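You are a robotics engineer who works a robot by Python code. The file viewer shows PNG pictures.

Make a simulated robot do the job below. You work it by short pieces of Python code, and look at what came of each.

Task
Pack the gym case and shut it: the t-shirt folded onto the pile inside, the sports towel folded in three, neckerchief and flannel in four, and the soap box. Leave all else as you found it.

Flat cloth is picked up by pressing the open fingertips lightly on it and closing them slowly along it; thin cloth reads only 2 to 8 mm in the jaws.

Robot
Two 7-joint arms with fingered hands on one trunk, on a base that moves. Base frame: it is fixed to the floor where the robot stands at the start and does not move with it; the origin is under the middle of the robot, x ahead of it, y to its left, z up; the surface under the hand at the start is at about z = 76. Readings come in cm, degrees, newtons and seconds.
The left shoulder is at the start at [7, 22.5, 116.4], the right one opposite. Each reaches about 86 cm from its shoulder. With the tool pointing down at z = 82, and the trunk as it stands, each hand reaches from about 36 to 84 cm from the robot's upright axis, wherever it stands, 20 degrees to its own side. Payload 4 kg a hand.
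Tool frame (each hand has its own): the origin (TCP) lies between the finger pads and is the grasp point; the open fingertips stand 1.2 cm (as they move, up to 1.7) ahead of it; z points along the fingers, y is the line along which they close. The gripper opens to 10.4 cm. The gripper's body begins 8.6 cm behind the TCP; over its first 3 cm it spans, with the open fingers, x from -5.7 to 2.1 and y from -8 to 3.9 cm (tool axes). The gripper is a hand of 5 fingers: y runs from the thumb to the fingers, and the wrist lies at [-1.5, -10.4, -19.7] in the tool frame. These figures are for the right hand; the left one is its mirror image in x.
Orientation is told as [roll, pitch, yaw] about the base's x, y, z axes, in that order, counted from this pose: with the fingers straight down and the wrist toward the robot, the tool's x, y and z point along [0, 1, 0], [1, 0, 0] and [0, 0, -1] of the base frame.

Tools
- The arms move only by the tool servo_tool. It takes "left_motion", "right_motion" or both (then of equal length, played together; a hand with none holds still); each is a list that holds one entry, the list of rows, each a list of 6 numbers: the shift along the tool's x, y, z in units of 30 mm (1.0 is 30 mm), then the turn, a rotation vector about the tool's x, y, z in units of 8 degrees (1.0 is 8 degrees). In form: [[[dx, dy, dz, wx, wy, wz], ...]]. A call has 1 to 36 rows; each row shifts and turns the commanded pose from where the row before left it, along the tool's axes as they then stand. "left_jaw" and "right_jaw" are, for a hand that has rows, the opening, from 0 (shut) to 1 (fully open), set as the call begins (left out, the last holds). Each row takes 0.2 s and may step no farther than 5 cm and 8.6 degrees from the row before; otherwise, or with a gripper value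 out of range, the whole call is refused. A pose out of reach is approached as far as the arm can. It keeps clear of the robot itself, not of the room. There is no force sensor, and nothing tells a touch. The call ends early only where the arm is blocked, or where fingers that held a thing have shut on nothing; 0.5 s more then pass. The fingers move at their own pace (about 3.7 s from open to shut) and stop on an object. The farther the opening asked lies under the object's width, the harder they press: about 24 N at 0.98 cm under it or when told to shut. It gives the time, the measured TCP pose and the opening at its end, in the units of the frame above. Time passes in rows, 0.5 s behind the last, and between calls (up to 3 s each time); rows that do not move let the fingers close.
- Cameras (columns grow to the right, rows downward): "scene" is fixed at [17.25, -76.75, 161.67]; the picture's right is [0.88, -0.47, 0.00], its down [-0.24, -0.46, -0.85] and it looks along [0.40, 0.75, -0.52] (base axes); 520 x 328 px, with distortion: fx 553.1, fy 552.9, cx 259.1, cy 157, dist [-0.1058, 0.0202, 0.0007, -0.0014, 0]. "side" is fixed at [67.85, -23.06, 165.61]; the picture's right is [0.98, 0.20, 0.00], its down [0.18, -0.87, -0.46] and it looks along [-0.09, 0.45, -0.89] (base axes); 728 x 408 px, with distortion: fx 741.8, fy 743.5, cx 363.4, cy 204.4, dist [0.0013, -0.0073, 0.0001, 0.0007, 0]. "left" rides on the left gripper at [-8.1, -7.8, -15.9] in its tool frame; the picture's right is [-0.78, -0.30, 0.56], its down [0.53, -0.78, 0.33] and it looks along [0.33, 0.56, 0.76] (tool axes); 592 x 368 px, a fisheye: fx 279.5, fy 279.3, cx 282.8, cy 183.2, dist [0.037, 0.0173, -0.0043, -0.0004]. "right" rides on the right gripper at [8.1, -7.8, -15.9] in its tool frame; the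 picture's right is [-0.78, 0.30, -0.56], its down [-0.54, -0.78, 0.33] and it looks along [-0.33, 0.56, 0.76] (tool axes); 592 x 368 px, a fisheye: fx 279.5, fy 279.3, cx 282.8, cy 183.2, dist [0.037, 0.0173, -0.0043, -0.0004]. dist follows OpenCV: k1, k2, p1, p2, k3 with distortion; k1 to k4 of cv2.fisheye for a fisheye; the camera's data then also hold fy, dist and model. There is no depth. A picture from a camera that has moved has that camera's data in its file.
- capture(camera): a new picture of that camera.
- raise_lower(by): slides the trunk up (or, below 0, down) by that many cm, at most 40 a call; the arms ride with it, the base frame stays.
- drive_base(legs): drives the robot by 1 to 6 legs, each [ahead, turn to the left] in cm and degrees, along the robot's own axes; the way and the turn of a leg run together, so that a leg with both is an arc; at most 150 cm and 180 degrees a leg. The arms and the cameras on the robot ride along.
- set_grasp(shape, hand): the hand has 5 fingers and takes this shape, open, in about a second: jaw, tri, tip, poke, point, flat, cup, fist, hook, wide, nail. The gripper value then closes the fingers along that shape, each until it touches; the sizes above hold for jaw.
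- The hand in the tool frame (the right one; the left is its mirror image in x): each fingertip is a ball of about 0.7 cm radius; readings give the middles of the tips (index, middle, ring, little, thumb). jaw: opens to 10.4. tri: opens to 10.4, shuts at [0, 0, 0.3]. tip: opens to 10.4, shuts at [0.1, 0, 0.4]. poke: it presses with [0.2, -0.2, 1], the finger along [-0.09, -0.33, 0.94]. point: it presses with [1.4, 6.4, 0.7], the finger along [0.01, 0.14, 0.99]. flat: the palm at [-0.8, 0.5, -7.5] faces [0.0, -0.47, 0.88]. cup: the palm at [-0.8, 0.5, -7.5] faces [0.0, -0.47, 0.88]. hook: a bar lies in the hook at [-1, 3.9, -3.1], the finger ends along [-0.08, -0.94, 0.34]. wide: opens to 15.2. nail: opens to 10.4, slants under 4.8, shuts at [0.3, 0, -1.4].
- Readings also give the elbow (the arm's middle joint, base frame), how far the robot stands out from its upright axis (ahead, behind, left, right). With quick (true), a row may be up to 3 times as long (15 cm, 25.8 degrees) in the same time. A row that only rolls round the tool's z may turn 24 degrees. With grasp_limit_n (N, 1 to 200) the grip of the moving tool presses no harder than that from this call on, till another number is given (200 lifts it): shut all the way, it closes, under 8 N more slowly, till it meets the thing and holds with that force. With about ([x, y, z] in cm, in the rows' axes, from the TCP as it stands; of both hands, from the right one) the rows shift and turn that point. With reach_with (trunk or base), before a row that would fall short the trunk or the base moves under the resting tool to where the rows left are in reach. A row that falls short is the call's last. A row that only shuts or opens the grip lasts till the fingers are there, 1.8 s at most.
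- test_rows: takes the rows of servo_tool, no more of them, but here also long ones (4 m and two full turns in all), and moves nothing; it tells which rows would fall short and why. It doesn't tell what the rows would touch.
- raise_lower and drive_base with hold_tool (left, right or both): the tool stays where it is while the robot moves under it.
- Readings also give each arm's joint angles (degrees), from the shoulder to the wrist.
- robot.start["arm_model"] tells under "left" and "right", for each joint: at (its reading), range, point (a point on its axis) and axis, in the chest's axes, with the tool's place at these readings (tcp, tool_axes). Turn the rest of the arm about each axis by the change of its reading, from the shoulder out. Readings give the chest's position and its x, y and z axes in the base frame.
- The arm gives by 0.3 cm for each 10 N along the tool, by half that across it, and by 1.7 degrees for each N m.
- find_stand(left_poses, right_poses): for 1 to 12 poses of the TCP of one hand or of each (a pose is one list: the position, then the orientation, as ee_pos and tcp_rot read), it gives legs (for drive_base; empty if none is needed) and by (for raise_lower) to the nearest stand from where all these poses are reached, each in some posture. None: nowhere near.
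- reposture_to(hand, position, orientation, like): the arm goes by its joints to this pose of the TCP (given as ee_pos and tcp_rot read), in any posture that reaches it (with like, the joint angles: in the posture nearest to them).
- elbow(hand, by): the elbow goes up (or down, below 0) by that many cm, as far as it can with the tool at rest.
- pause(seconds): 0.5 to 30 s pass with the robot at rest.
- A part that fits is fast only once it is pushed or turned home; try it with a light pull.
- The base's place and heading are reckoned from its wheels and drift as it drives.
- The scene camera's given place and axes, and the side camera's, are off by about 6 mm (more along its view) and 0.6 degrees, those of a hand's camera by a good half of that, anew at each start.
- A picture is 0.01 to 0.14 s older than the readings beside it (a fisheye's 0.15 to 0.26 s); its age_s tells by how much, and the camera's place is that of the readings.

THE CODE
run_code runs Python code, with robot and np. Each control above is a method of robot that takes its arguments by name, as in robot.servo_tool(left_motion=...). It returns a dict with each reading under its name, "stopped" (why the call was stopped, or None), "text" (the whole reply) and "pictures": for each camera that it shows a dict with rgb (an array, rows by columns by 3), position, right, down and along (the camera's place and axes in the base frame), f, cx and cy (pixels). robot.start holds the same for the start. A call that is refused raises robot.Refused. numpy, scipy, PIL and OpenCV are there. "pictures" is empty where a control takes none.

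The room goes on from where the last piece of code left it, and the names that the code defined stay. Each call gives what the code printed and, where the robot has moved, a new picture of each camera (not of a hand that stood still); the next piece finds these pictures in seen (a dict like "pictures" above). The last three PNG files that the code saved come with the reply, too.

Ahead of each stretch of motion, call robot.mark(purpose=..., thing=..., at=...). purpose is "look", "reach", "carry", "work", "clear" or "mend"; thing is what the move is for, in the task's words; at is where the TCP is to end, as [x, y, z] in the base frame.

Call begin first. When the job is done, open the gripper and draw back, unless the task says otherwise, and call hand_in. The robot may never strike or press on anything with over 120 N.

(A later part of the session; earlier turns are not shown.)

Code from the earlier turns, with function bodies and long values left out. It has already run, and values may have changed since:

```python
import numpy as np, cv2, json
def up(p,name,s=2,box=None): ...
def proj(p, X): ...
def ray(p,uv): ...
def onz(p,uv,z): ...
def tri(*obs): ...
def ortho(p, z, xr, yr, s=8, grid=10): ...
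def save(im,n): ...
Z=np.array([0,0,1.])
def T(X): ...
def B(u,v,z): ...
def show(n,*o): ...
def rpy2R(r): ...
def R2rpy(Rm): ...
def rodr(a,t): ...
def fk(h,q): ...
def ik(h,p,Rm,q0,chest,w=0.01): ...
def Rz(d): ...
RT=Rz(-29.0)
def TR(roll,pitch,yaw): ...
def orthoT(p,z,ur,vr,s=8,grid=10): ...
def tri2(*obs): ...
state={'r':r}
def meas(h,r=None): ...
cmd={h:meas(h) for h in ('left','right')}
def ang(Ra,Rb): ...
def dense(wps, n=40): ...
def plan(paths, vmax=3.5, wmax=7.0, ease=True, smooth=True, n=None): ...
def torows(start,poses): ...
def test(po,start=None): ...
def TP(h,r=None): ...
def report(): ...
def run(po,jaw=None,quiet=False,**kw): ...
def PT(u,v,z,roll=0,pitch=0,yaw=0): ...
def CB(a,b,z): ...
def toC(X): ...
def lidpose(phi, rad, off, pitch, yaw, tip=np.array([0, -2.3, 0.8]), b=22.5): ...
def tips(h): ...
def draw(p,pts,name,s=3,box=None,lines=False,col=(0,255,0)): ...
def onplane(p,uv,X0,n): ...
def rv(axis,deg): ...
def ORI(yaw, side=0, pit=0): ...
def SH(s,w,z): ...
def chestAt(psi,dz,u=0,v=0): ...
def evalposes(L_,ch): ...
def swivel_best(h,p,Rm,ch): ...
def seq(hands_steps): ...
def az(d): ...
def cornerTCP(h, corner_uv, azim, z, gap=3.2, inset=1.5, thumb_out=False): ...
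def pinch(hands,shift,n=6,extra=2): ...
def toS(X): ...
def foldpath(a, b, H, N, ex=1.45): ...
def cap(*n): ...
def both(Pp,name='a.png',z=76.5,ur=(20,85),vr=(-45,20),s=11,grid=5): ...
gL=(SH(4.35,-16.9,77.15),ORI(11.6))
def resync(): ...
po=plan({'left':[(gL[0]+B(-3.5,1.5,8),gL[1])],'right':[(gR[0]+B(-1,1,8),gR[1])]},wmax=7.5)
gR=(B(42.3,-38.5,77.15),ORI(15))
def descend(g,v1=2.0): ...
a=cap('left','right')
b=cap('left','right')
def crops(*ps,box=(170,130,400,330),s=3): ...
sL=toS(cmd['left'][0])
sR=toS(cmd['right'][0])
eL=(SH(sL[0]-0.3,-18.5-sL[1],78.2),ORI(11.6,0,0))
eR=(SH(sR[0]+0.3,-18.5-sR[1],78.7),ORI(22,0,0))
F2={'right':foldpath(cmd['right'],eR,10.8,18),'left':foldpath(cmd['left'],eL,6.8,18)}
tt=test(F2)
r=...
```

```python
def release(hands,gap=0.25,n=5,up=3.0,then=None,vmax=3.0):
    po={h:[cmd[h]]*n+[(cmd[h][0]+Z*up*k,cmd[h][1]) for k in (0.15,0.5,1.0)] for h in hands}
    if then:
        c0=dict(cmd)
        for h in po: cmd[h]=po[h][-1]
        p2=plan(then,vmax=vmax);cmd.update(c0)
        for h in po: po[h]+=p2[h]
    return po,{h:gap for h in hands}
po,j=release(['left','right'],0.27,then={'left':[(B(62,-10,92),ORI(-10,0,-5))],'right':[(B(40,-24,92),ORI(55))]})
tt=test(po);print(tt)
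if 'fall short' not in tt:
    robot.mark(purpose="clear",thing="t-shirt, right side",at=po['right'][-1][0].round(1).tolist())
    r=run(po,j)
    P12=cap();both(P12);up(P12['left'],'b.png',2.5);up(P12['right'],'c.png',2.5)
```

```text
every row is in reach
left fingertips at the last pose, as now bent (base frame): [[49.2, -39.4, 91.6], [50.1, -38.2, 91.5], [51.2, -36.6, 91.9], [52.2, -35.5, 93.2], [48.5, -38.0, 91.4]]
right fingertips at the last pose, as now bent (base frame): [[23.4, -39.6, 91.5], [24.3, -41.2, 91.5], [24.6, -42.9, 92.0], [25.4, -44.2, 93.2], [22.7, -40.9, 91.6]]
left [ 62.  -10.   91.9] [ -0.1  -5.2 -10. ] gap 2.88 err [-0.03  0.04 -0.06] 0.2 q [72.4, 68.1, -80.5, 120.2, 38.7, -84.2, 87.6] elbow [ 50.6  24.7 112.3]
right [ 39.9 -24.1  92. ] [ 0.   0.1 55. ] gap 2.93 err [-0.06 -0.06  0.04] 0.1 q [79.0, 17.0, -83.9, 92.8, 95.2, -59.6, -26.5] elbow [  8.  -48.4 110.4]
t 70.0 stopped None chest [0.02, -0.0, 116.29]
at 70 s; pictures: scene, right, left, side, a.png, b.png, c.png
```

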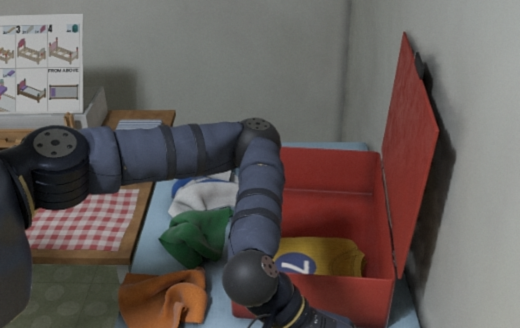

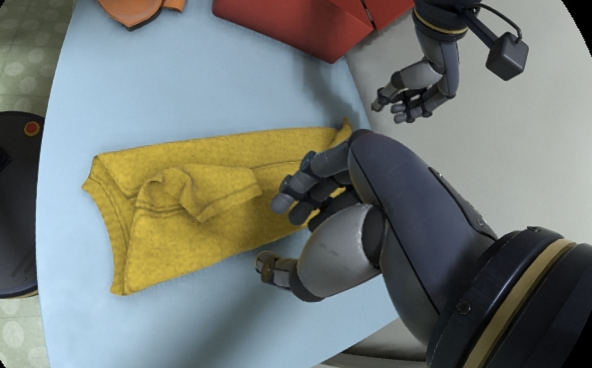

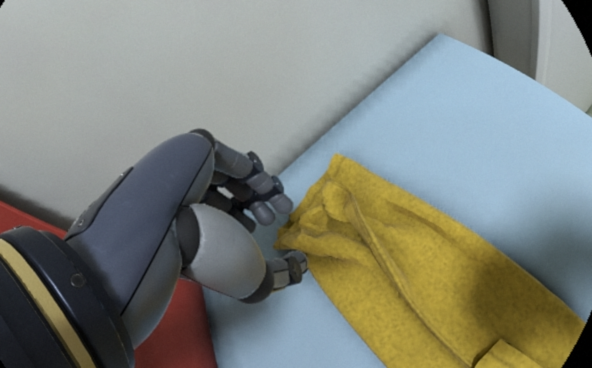

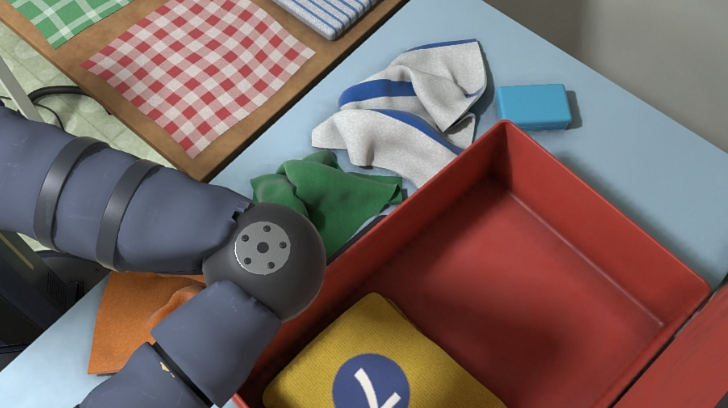

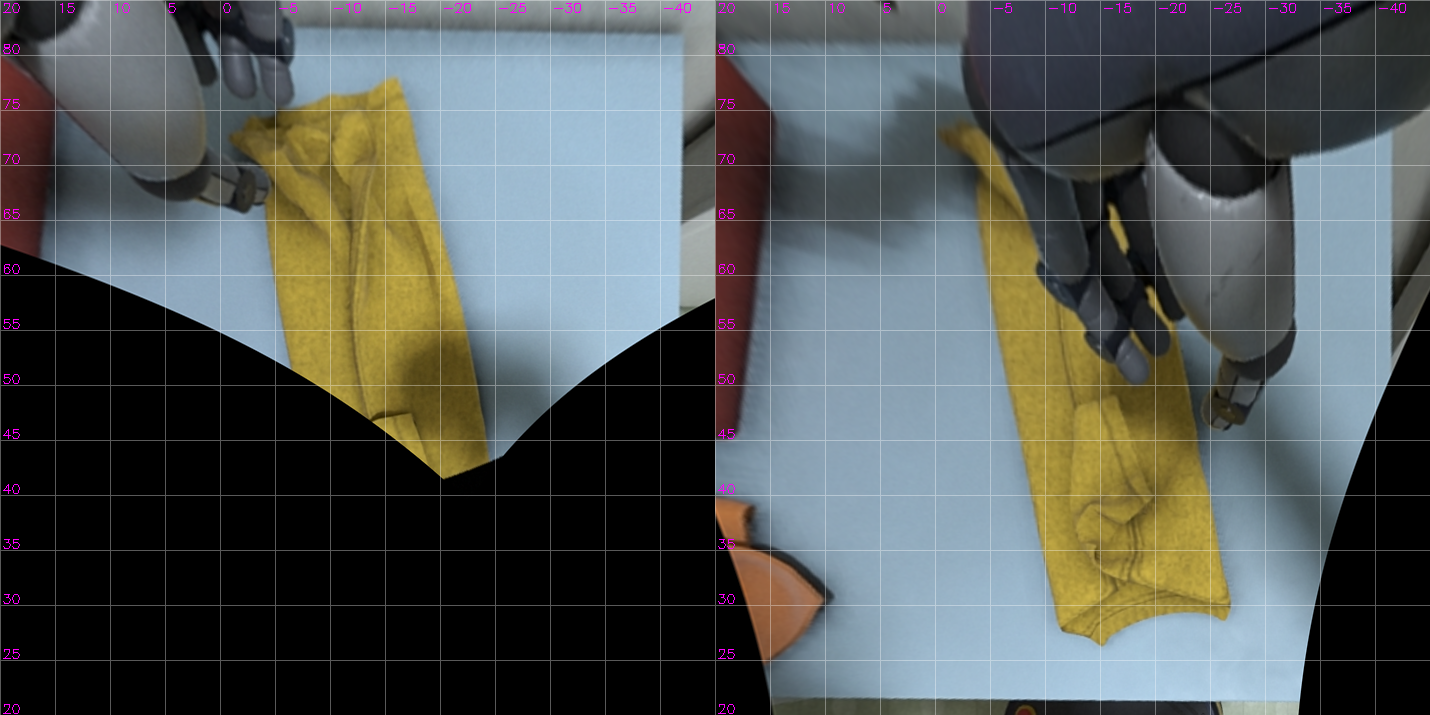

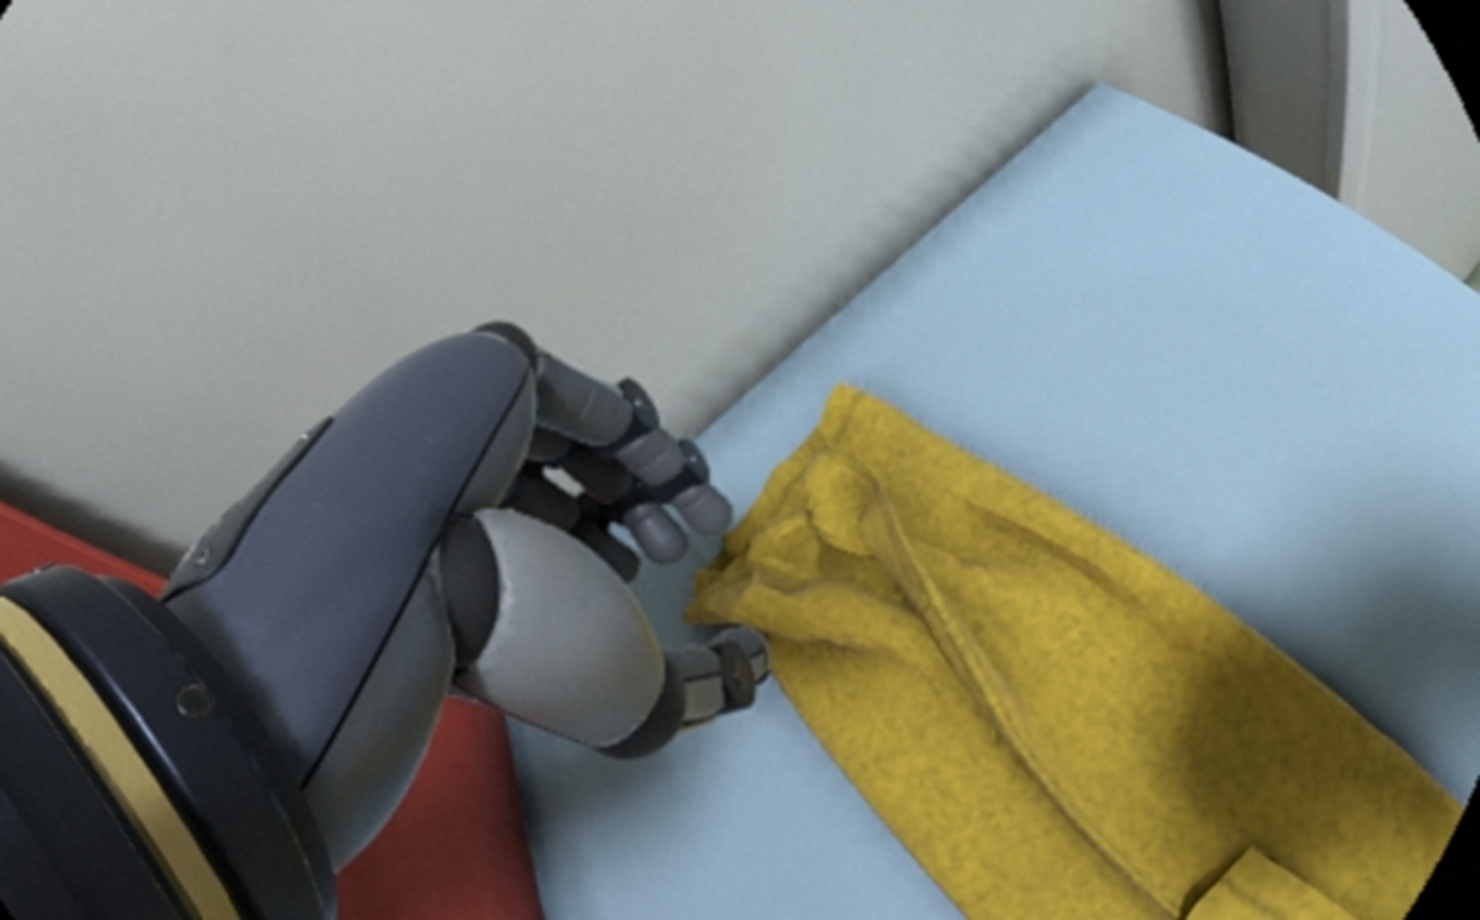

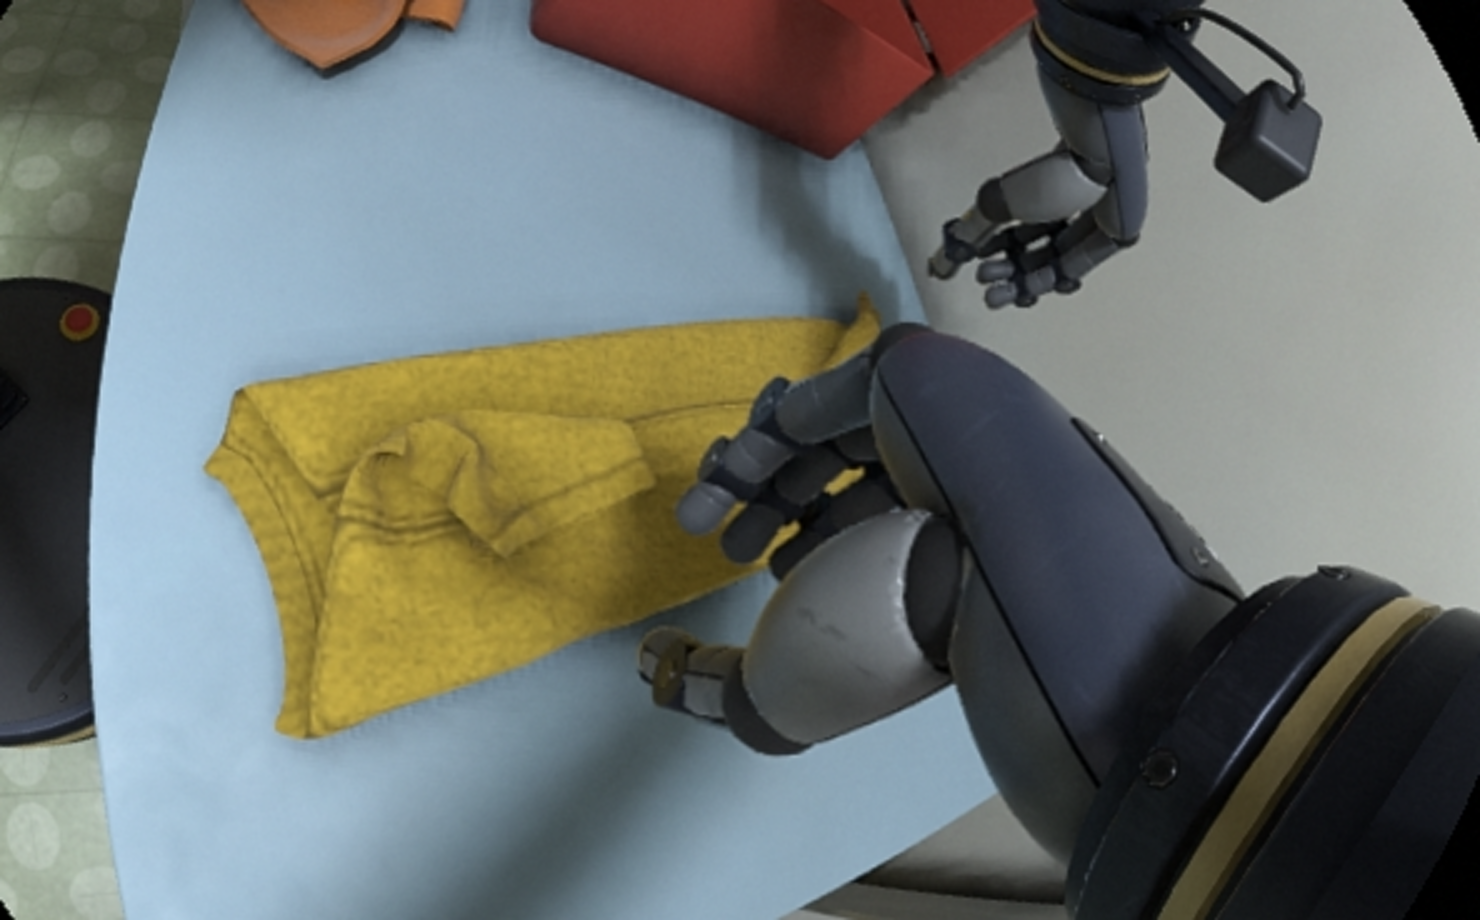

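```python
SO=np.array([76.0,-9.2,0]);ss=-az(11.8);sw=az(101.8);sW=RT@sw;sS=RT@ss
for p_ in [(28,-11.3),(26.5,-15.2),(29.3,-20),(28.7,-26.3),(30.2,-26.7),(50,-6.6),(50,-22.6),(64,-4),(77.8,-16),(74.3,-3),(76,-10)]: print(p_,toS(B(*p_,76)))
gL=(B(29.7,-13.2,77.3),ORI(-14,-10));gR=(B(31.3,-24.3,77.3),ORI(38,10))
eL=(SH(3,5.5,80),ORI(-10,-10,-30));eR=(SH(3,-5.5,80),ORI(34,10,-30))
for psi,dz,u in ((-12,0,0),(-20,0,0),(-12,-5,-4)):
    print(psi,dz,u);evalposes([('a','left',*gL),('a','right',*gR),('b','left',*eL),('b','right',*eR)],chestAt(psi,dz,u))
```

```text
(28, -11.3) [47.4  7.8 76. ]
(26.5, -15.2) [49.7  4.2 76. ]
(29.3, -20) [47.9 -1.  76. ]
(28.7, -26.3) [49.8 -7.1 76. ]
(30.2, -26.7) [48.4 -7.8 76. ]
(50, -6.6) [24.9  7.9 76. ]
(50, -22.6) [28.2 -7.8 76. ]
(64, -4) [10.7  7.5 76. ]
(77.8, -16) [-0.4 -7.  76. ]
(74.3, -3) [ 0.4  6.4 76. ]
(76, -10) [ 0.2 -0.8 76. ]
-12 0 0
  a         left   e=0.0 mg=22 q=[-2, 3, -58, 122, -26, -89, 53] elbow=[11.2 20.6 83.4] wrist=[20.8 -5.9 96.5]
  a         right  e=0.0 mg=19 q=[12, 62, -42, 125, 62, -48, -1] elbow=[  0.9 -52.4 100.4] wrist=[ 26.1 -34.6  96.5]
  b         left   e=0.0 mg=49 q=[49, 26, -71, 77, -12, -46, 90] elbow=[37.3 27.9 97. ] wrist=[53.9  2.3 91.4]
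  b         right  e=0.0 mg=19 q=[58, -1, -29, 21, 95, -38, -72] elbow=[ 30.8 -27.7 100.4] wrist=[ 60.5 -28.7  91.4]
-20 0 0
  a         left   e=0.0 mg=17 q=[-6, 6, -54, 127, -28, -90, 56] elbow=[12.7 21.1 83.5] wrist=[20.8 -5.9 96.5]
  a         right  e=0.0 mg=24 q=[19, 50, -44, 120, 62, -59, -7] elbow=[ -1.3 -49.2  95.6] wrist=[ 26.1 -34.6  96.5]
  b         left   e=0.0 mg=27 q=[19, 4, -8, 86, -14, -39, 33] elbow=[26.9 16.6 85.9] wrist=[53.9  2.3 91.4]
  b         right  e=2.1 mg=5 q=[65, -12, -65, 7, 137, -33, -84] elbow=[ 29.4 -25.6 103.8] wrist=[ 58.  -27.6  92. ]
-12 -5 -4
  a         left   e=0.0 mg=16 q=[8, 1, -55, 125, -17, -99, 51] elbow=[12.9 18.5 78.9] wrist=[20.8 -5.9 96.5]
  a         right  e=0.0 mg=20 q=[19, 57, -36, 124, 67, -60, -1] elbow=[  0.1 -51.4  93.9] wrist=[ 26.1 -34.6  96.5]
  b         left   e=0.0 mg=25 q=[34, 2, -19, 73, -10, -41, 34] elbow=[27.3 17.1 85.2] wrist=[53.9  2.3 91.4]
  b         right  e=1.2 mg=5 q=[70, -4, -59, 7, 130, -35, -76] elbow=[ 29.5 -25.8 101.2] wrist=[ 59.  -28.1  91.6]
at 70 s; pictures: none, as the robot has not moved
```

```python
robot.mark(purpose="reach",thing="t-shirt, shoulders",at=gL[0].round(1).tolist())
r=robot.drive_base(legs=[[0,35]],hold_tool='both');state['r']=r;resync();report();print(r['robot x, y, heading'])
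def coarse(po,k=3):
    return {h:p[k-1::k]+([p[-1]] if len(p)%k else []) for h,p in po.items()}
pre={'left':[(gL[0]+B(1.5,1,7),gL[1])],'right':[(gR[0]+B(1.5,-1,7),gR[1])]}
po=plan(pre)
full={h:po[h]+[g]+foldpath(g,e,21,12) for h,g,e in (('left',gL,eL),('right',gR,eR))}
print(len(po['left']),test(full))
```

```text
left [ 61.9 -10.1  92. ] [ 0.2 -5.1 -9.9] gap 2.88 err [0. 0. 0.] 0.0 q [78.6, 14.5, -84.6, 86.5, 39.0, -77.5, 72.8] elbow [ 42.3  23.6 110.2]
right [ 40.  -24.2  92. ] [-0.2 -0.1 55.2] gap 2.93 err [0. 0. 0.] 0.0 q [74.4, 69.9, -81.6, 124.9, 88.0, -51.3, -10.2] elbow [ 12.7 -54.9 113.1]
t 76.2 stopped None chest [-0.01, -0.05, 116.35]
[0.01, 0.02, -36.2]
11 every row is in reach
left fingertips at the last pose, as now bent (base frame): [[62.1, -40.3, 80.8], [63.1, -39.0, 80.4], [64.1, -37.7, 80.5], [64.7, -36.0, 81.3], [59.3, -37.7, 78.6]]
right fingertips at the last pose, as now bent (base frame): [[59.5, -48.5, 80.8], [59.7, -50.2, 80.5], [59.7, -51.9, 80.6], [59.3, -53.7, 81.4], [55.8, -49.1, 78.6]]
at 76 s; pictures: scene, side
```

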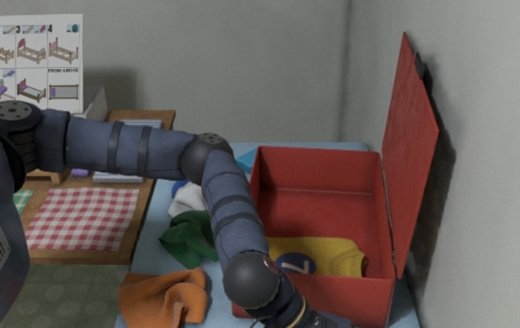

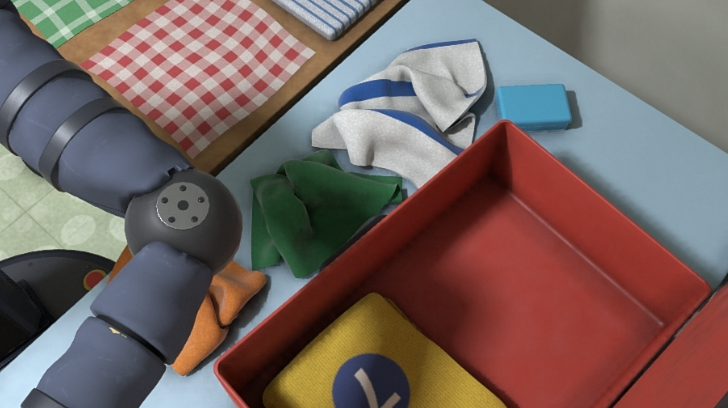

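```python
r=run(po,{'left':0.22,'right':0.22})
P13=cap();both(P13,z=76.4,ur=(20,55),vr=(-35,0),s=20)
print(r['left_fingertips'],r['right_fingertips'])
```

```text
left [ 31.2 -12.1  84.3] [ -9.9   0.1 -14. ] gap 2.51 err [ 0.    0.13 -0.02] 0.1 q [60.0, 9.9, -97.0, 127.9, 20.6, -101.9, 107.1] elbow [38.4 21.4 99.8]
right [ 32.8 -25.2  84.3] [ 9.8  0.  38.2] gap 2.36 err [0.04 0.08 0.  ] 0.3 q [60.9, 80.5, -88.2, 132.4, 71.4, -35.8, 10.4] elbow [  6.2 -56.  112.9]
t 79.6 stopped None chest [0.02, -0.03, 116.41]
[[-0.58, 1.89, 0.4], [1.1, 1.73, 0.36], [2.68, 1.98, -0.02], [4.23, 2.17, -1.25], [0.01, -2.04, 0.27]] [[0.64, 1.73, 0.36], [-1.05, 1.84, 0.38], [-2.67, 1.94, -0.06], [-4.38, 2.08, -1.18], [0.01, -1.89, 0.29]]
at 80 s; pictures: scene, right, left, side, a.png
```

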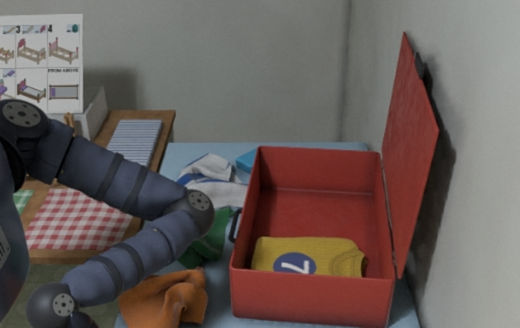

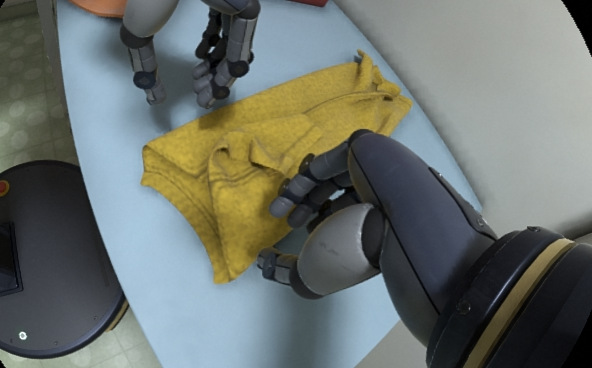

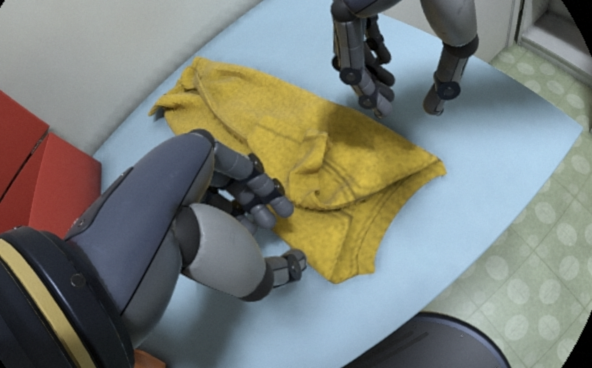

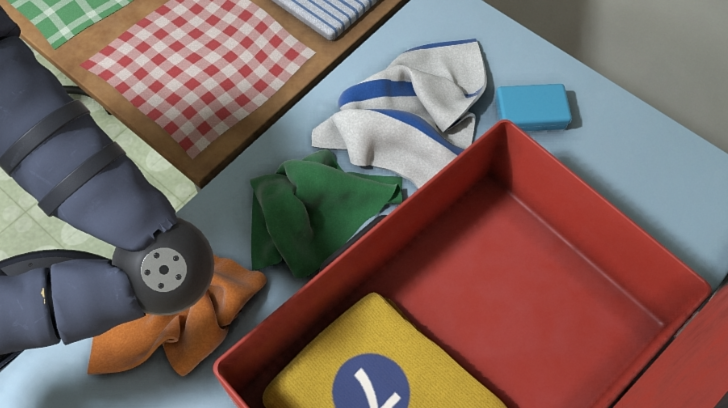

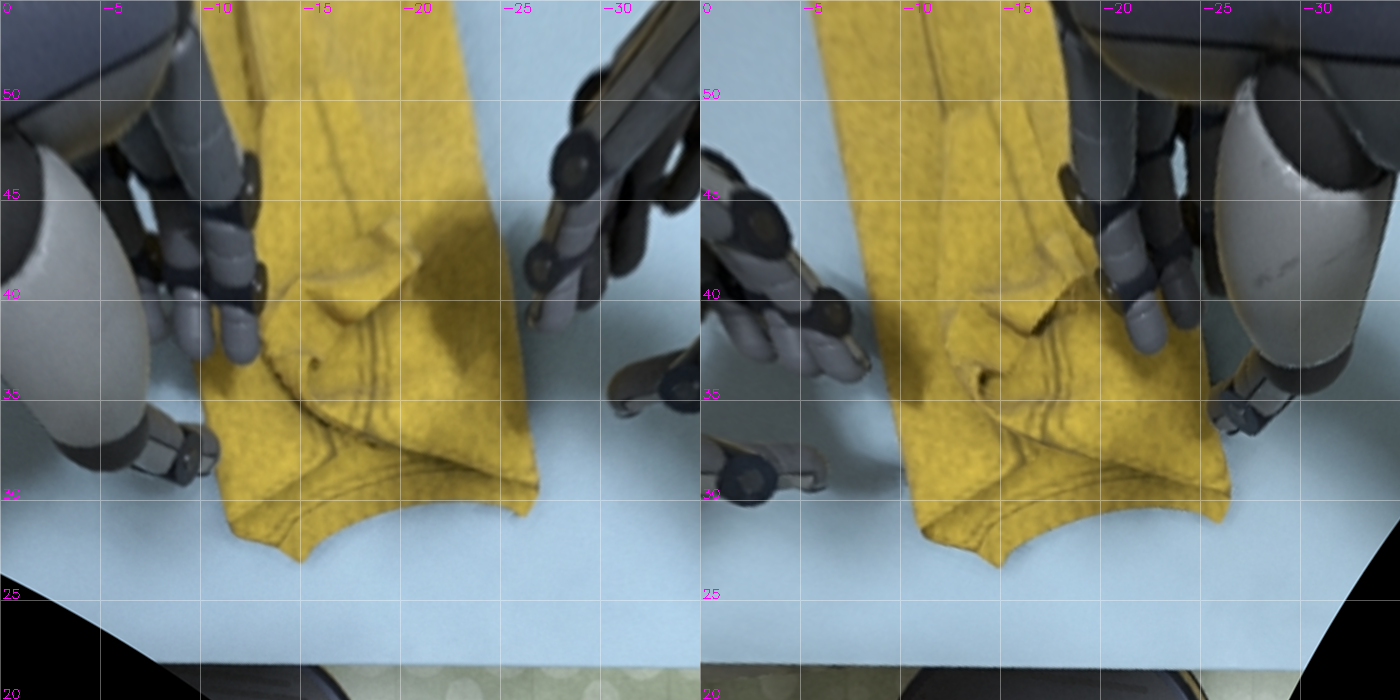

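```python
gL=(B(30.5,-13.25,77.22),ORI(-14,-10,-5));gR=(B(31.5,-24.15,77.22),ORI(38,10,-5))
r=run(descend({'left':gL,'right':gR}))
a=cap('left','right')
robot.mark(purpose="work",thing="t-shirt, pinch the shoulders",at=gL[0].round(1).tolist())
r=pinch(['left','right'],{'left':-1.1,'right':-1.1},n=4,extra=3)
print(r['left_fingertips'],r['right_fingertips'])
b=cap('left','right')
save(np.vstack([crops(a['left'],a['right']),crops(b['left'],b['right'])]),'a.png')
```

```text
left [ 30.7 -13.2  77.5] [-10.   -5.5 -13.2] gap 1.94 err [0.15 0.05 0.26] 0.6 q [55.0, 7.8, -108.2, 119.9, 6.0, -97.1, 112.4] elbow [36.7 20.5 97. ]
right [ 31.5 -24.   77.5] [ 9.7 -5.1 37.3] gap 2.39 err [0.03 0.13 0.29] 0.4 q [49.0, 77.5, -92.1, 128.0, 48.7, -21.0, 21.7] elbow [  6.6 -55.7 110.3]
t 81.4 stopped None chest [-0.03, 0.03, 116.35]
left [ 31.6 -13.4  77.5] [-10.   -5.3 -13.3] gap 0.24 err [0.01 0.08 0.28] 0.4 q [55.6, 8.3, -107.2, 119.0, 6.9, -95.6, 111.4] elbow [36.9 20.8 97.2]
right [ 32.4 -23.3  77.6] [ 9.6 -5.3 37.5] gap 0.0 err [0.03 0.21 0.42] 0.7 q [49.2, 75.7, -91.2, 127.5, 48.3, -22.4, 22.8] elbow [  7.5 -55.4 109.7]
t 83.3 stopped None chest [-0.03, 0.06, 116.33]
[[-0.82, 0.73, 0.31], [1.07, 0.22, 0.18], [2.8, 0.26, 0.03], [4.37, 0.46, -1.15], [-0.03, 0.41, -0.14]] [[0.64, 0.1, 0.27], [-1.15, 0.41, 0.36], [-2.63, 0.18, 0.15], [-4.29, 0.2, -1.22], [-0.24, -0.39, 0.3]]
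at 84 s; pictures: scene, right, left, side, a.png
```

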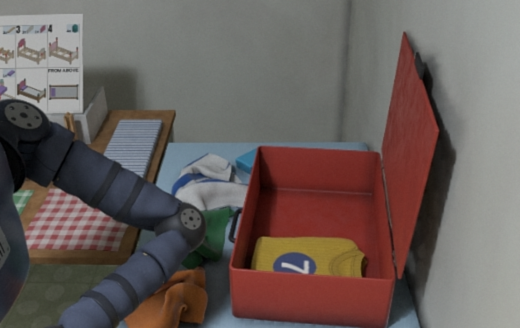

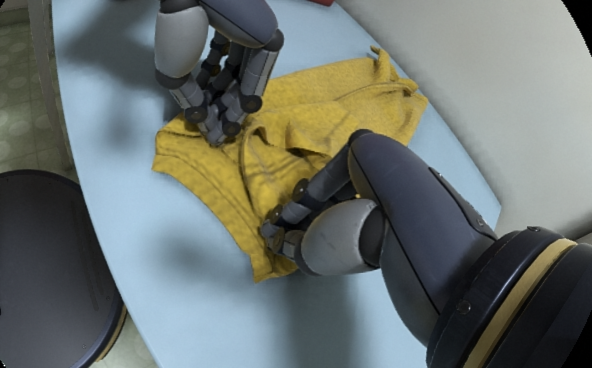

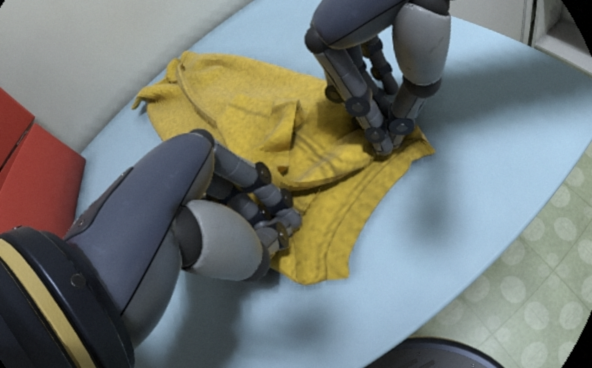

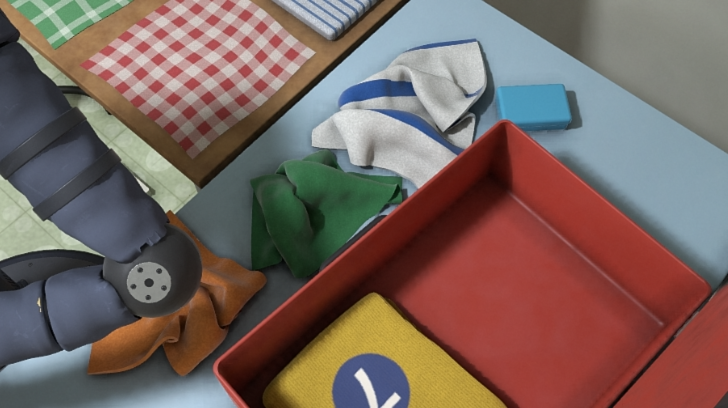

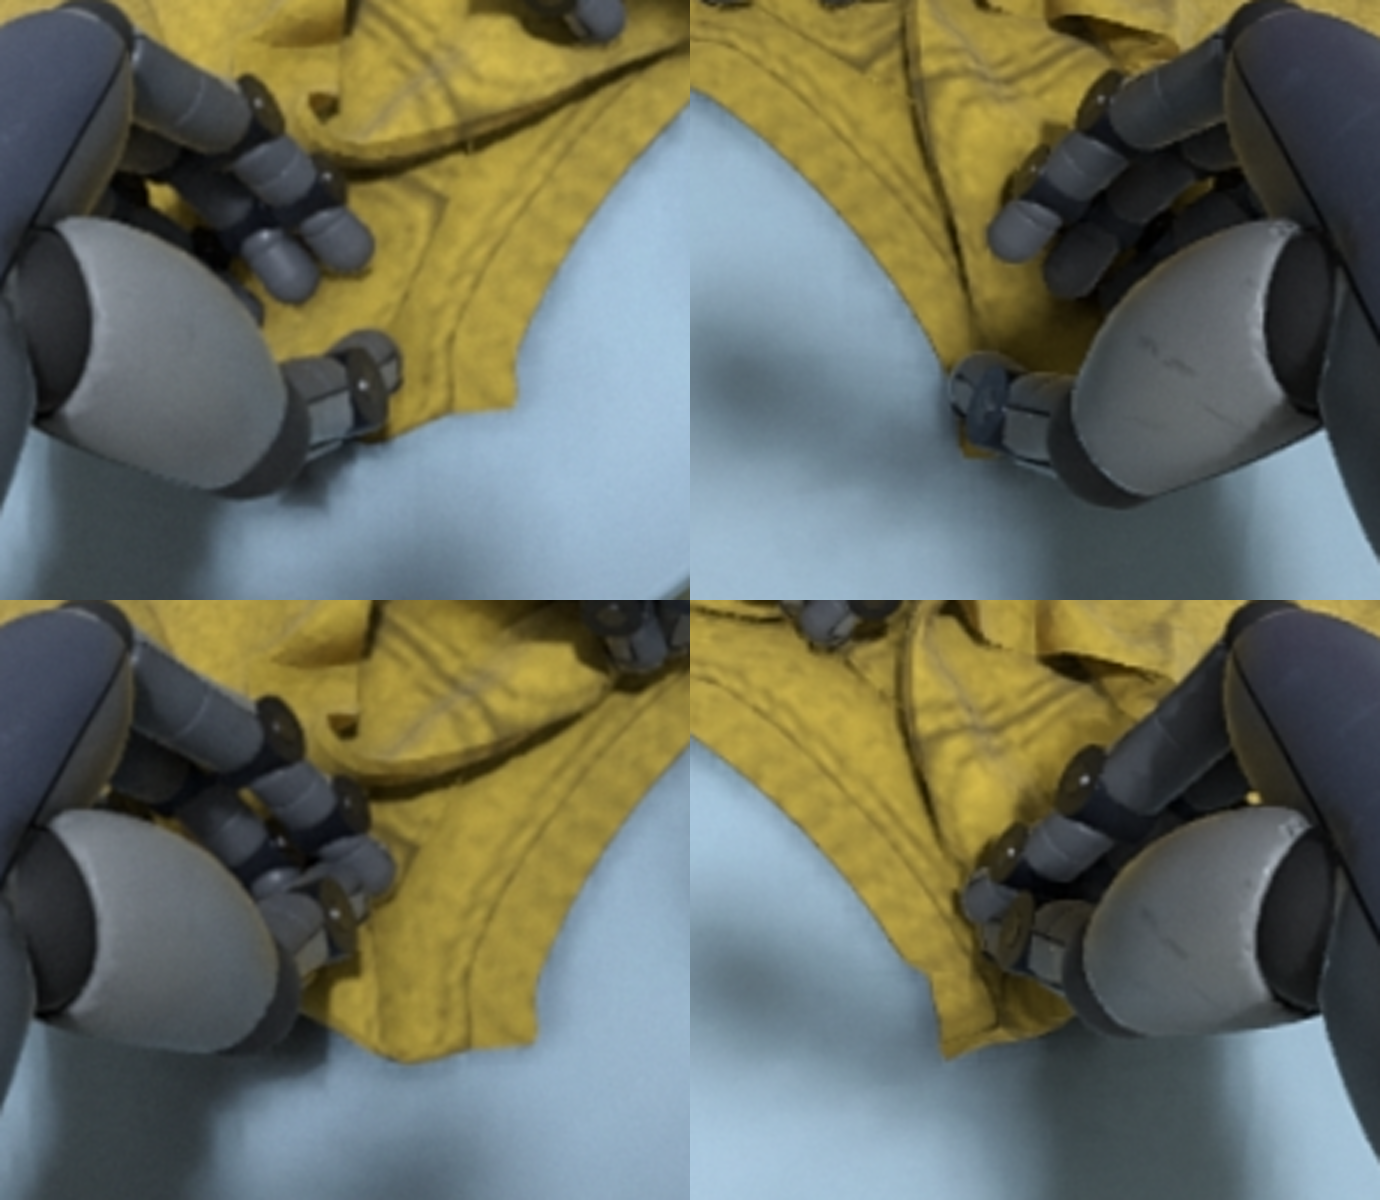

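```python
gL=(B(30.55,-13.1,77.1),ORI(-26,0,-2.5));gR=(B(31.45,-24.15,77.1),ORI(50,0,-2.5))
robot.mark(purpose="mend",thing="t-shirt, shoulders (pinch again)",at=gL[0].round(1).tolist())
up1={h:[(cmd[h][0]+Z*k,cmd[h][1]) for k in (0.15,0.35,0.6,1.2)] for h in cmd}
c0=dict(cmd)
for h in cmd: cmd[h]=up1[h][-1]
p2=seq([({'left':[(gL[0]+Z*2,gL[1])],'right':[(gR[0]+Z*2,gR[1])]},dict(wmax=6)),({'left':[(gL[0]+Z*0.9,gL[1])],'right':[(gR[0]+Z*0.9,gR[1])]},dict(ease=False)),({'left':[gL],'right':[gR]},dict(vmax=0.35,ease=False))]);cmd.update(c0)
po={h:up1[h]+p2[h] for h in cmd}
eL=(SH(3,5.5,80),ORI(-15,-8,-30));eR=(SH(3,-5.5,80),ORI(39,8,-30))
tt=test({h:po[h]+foldpath(g,e,21,12) for h,g,e in (('left',gL,eL),('right',gR,eR))});print(len(po['left']),tt)
if 'fall short' not in tt:
    r=run(po,{'left':0.27,'right':0.27})
    for h in cmd: print(h,r[h+'_fingertips'],[(RT.T@t).round(2).tolist() for t in tips(h)])
    a=cap('left','right');save(crops(a['left'],a['right']),'a.png')
```

```text
12 every row is in reach
left fingertips at the last pose, as now bent (base frame): [[61.3, -39.6, 80.2], [61.8, -38.1, 79.8], [62.8, -36.9, 79.7], [63.7, -35.4, 80.6], [60.9, -38.8, 80.3]]
right fingertips at the last pose, as now bent (base frame): [[57.7, -48.5, 79.9], [58.3, -50.2, 79.7], [58.1, -51.8, 79.6], [57.9, -53.6, 80.5], [57.4, -49.3, 79.5]]
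left [ 30.5 -13.1  77.4] [ -0.1  -2.8 -26. ] gap 2.81 err [-0.01  0.04  0.26] 0.3 q [60.4, 5.6, -109.4, 118.6, 14.6, -94.2, 100.5] elbow [38.2 19.  99.5]
right [ 31.5 -24.   77.4] [-0.1 -2.5 50.1] gap 2.94 err [0.   0.1  0.27] 0.1 q [51.7, 75.6, -93.3, 129.5, 48.7, -27.2, 8.6] elbow [  7.7 -55.4 110. ]
t 86.5 stopped None chest [-0.03, 0.04, 116.41]
left [[-0.62, 1.98, 0.42], [1.03, 2.13, 0.39], [2.83, 2.16, -0.01], [4.18, 2.25, -1.24], [-0.06, -2.12, 0.31]] [[32.07, -14.49, 77.04], [32.92, -13.08, 77.07], [33.72, -11.46, 77.47], [34.34, -10.26, 78.7], [28.63, -12.19, 76.95]]
right [[0.57, 2.15, 0.37], [-1.16, 2.13, 0.48], [-2.82, 2.23, 0.05], [-4.23, 2.38, -1.15], [0.0, -2.17, 0.32]] [[32.4, -22.02, 77.09], [33.72, -23.14, 76.99], [35.05, -24.15, 77.42], [36.19, -24.97, 78.63], [30.07, -25.7, 76.96]]
at 86 s; pictures: scene, right, left, side, a.png
```

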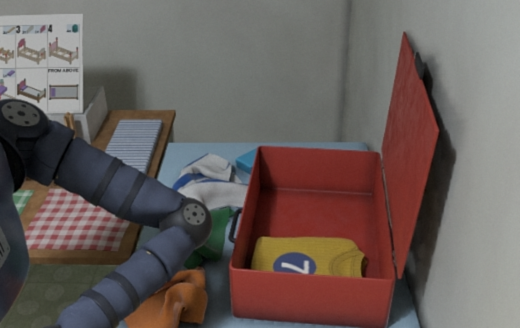

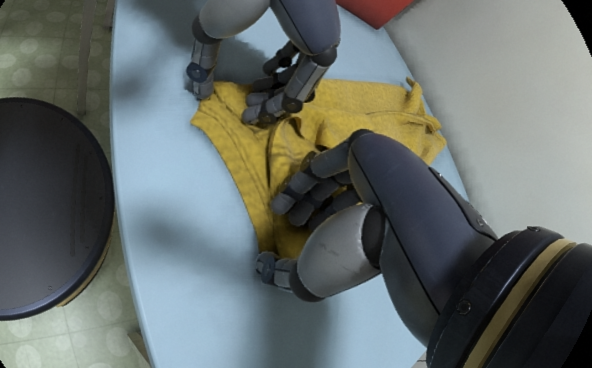

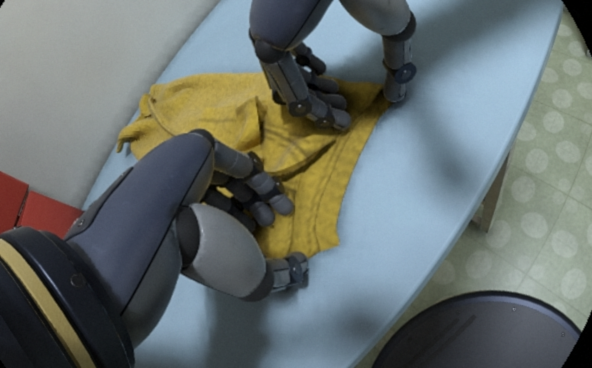

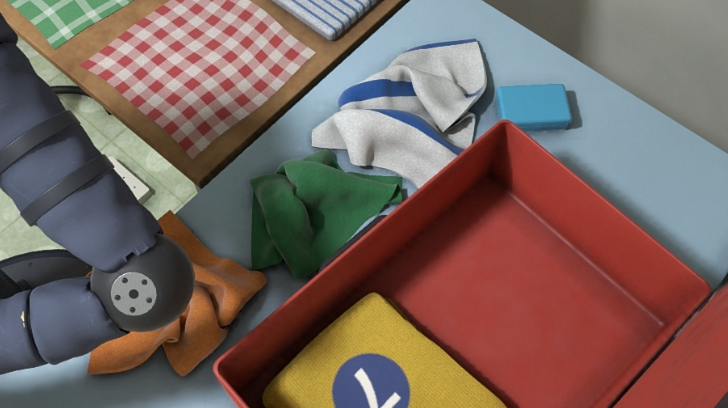

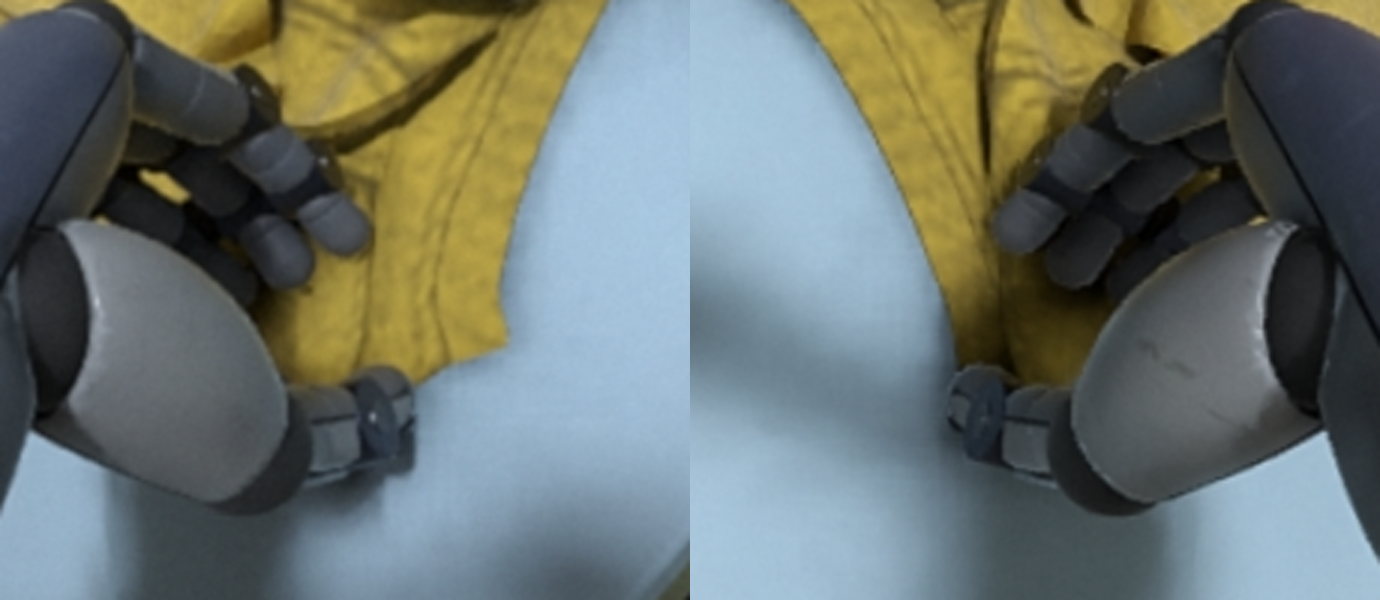

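```python
def pinch2(hands,shift,dpit=0,n=5,extra=2,dz=0):
    po={}
    for h in hands:
        p,Rm=cmd[h];yd=Rm[:,1].copy();yd[2]=0;yd/=np.linalg.norm(yd);ax=np.cross(Z,yd)
        sh=shift[h] if isinstance(shift,dict) else shift
        dp=dpit[h] if isinstance(dpit,dict) else dpit
        po[h]=[(p-yd*sh*(i+1)/n+Z*dz*(i+1)/n,rv(ax,dp*(i+1)/n)@Rm) for i in range(n)];po[h]+=[po[h][-1]]*extra
    r=run(po,{h:0.0 for h in hands})
    for h in hands: print(h,r[h+'_fingertips'])
    return r
r=pinch2(['left','right'],-0.3,-3)
b=cap('left','right');save(np.vstack([crops(a['left'],a['right']),crops(b['left'],b['right'])]),'a.png')
```

```text
left [ 30.8 -13.2  77.4] [ -0.1  -5.6 -25.9] gap 0.0 err [-0.01  0.01  0.32] 0.2 q [60.2, 5.3, -110.7, 118.7, 11.1, -95.0, 101.6] elbow [38.1 18.9 99.4]
right [ 31.7 -23.7  77.4] [-0.1 -5.7 50.3] gap 0.0 err [0.04 0.25 0.34] 0.4 q [50.4, 76.2, -93.3, 129.1, 47.5, -22.8, 8.4] elbow [  7.3 -55.5 110.1]
t 88.4 stopped None chest [-0.02, 0.03, 116.39]
left [[-0.55, -0.08, 0.31], [1.08, 0.52, 0.39], [2.8, -0.03, -0.09], [4.33, 0.26, -1.2], [0.09, -0.63, 0.33]]
right [[0.69, 0.32, 0.32], [-1.14, 0.55, 0.42], [-2.78, 0.05, -0.04], [-4.22, 0.15, -1.2], [-0.08, -0.37, 0.29]]
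at 89 s; pictures: scene, right, left, side, a.png
```

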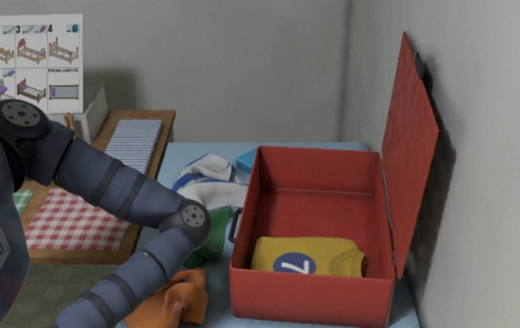

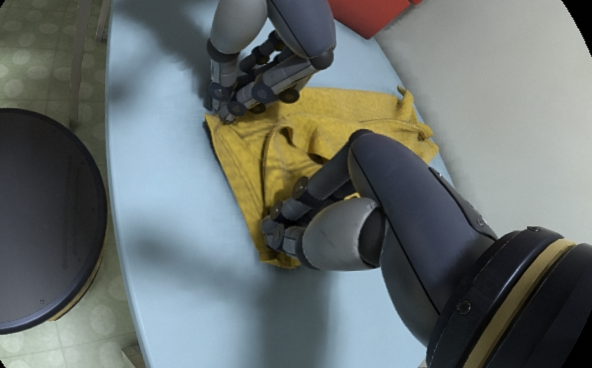

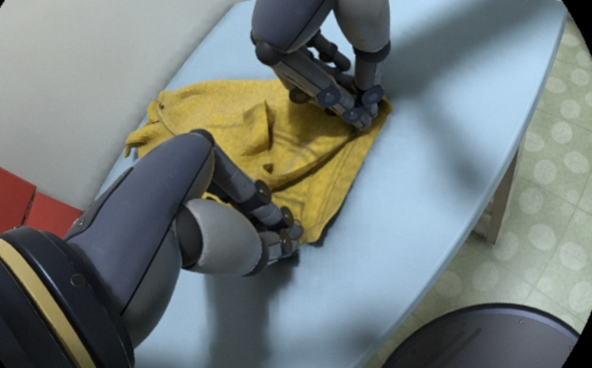

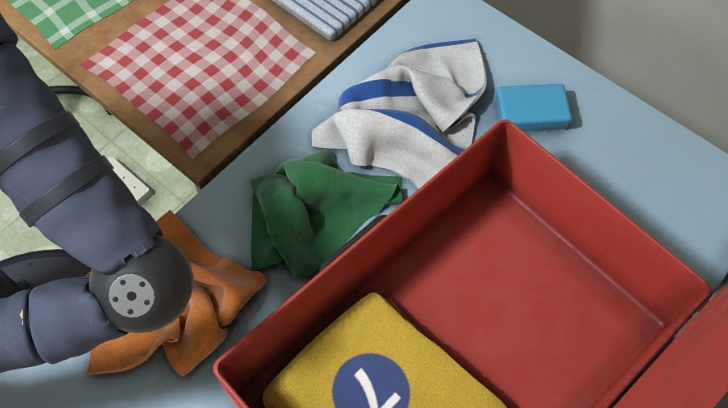

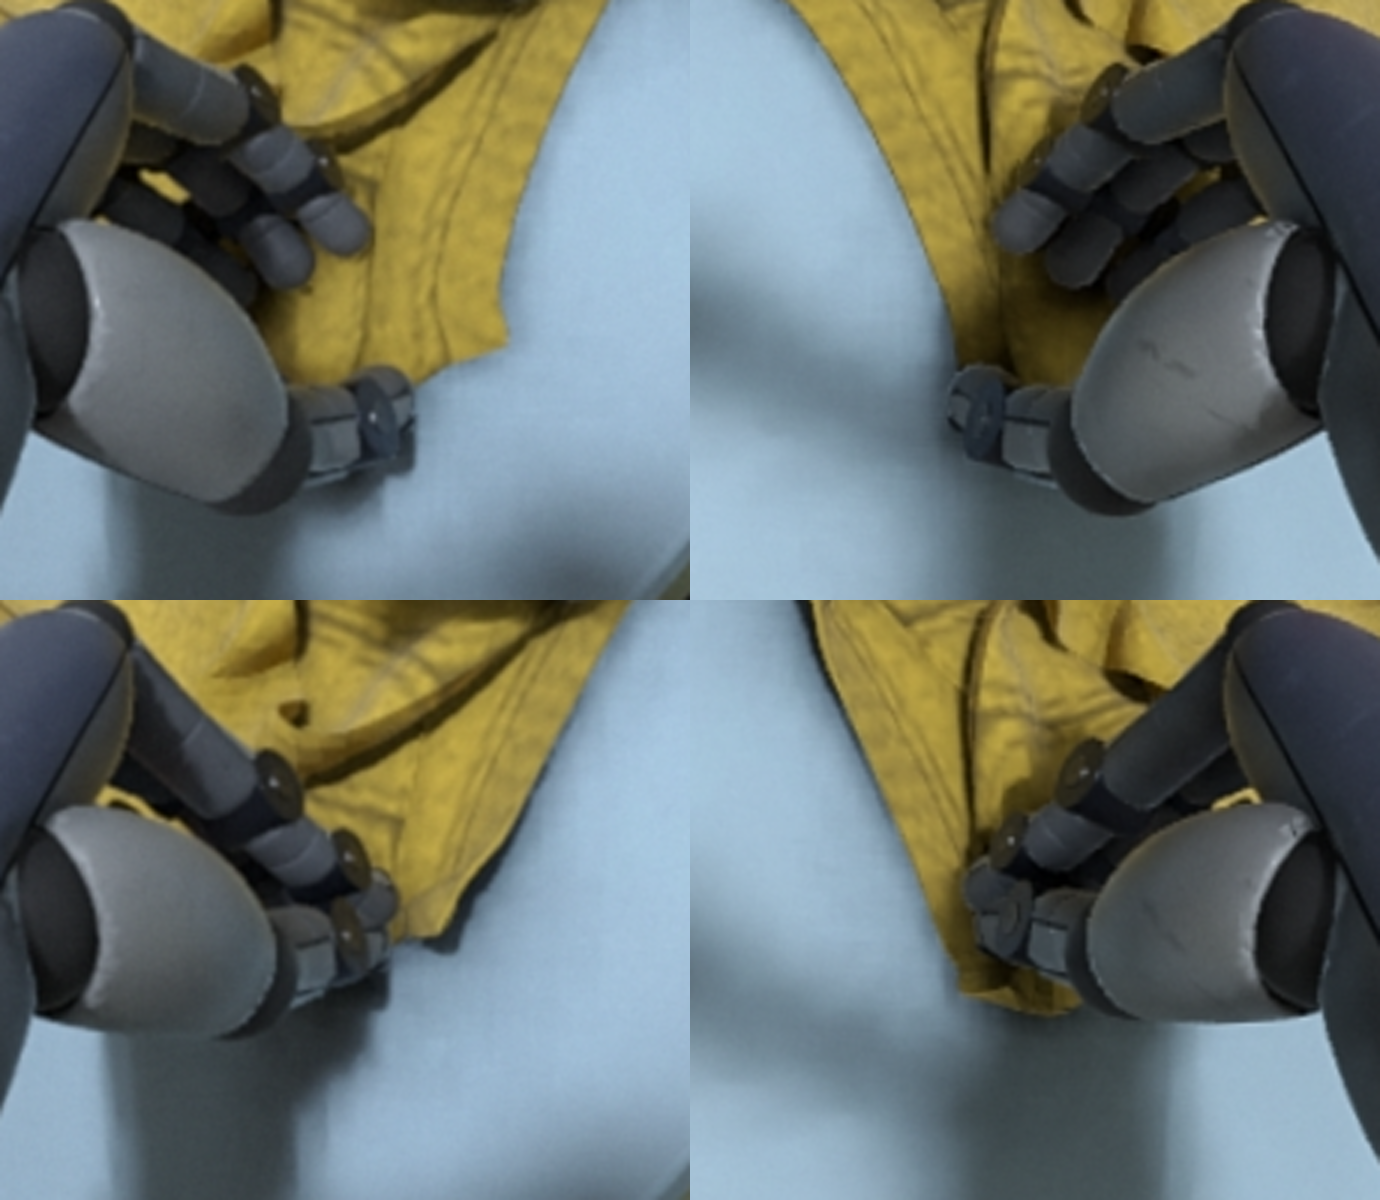

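```python
sL=toS(cmd['left'][0]);sR=toS(cmd['right'][0]);print(sL,sR)
eL=(SH(2.4,sL[1]+0.2,79.6),ORI(-15,-8,-25));eR=(SH(2.4,sR[1]-0.2,79.6),ORI(39,8,-25))
F3={'left':foldpath(cmd['left'],eL,20.5,26,1.35),'right':foldpath(cmd['right'],eR,20.5,26,1.35)}
tt=test(F3);print(tt)
if 'fall short' not in tt:
    robot.mark(purpose="work",thing="t-shirt, fold the shoulders onto the hem",at=eL[0].round(1).tolist())
    r=run({h:F3[h][:6] for h in F3})
    b=cap('left','right');up(b['left'],'a.png',2.5);up(b['right'],'b.png',2.5)
```

```text
[45.1  5.3 77.1] [46.4 -5.3 77.1]
every row is in reach
left fingertips at the last pose, as now bent (base frame): [[60.9, -39.4, 79.4], [62.6, -38.6, 79.3], [63.3, -36.8, 79.2], [64.2, -35.4, 80.2], [61.1, -38.6, 79.1]]
right fingertips at the last pose, as now bent (base frame): [[58.3, -48.6, 79.5], [58.9, -50.3, 79.3], [58.6, -52.1, 79.3], [58.4, -53.7, 80.2], [58.1, -49.4, 79.3]]
left [ 35.2 -12.2  85.3] [ -1.1  -8.3 -24. ] gap 0.0 err [-0.04  0.11  0.08] 0.3 q [67.9, 10.1, -101.3, 126.0, 18.6, -98.0, 98.0] elbow [ 40.4  21.2 103.6]
right [ 36.2 -22.9  85.4] [ 0.9 -8.3 48.2] gap 0.0 err [-0.03  0.12  0.13] 0.3 q [64.5, 76.6, -91.2, 131.7, 65.7, -29.6, 4.0] elbow [  8.5 -55.7 112.1]
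t 90.3 stopped None chest [-0.01, -0.04, 116.31]
at 91 s; pictures: scene, right, left, side, a.png, b.png
```

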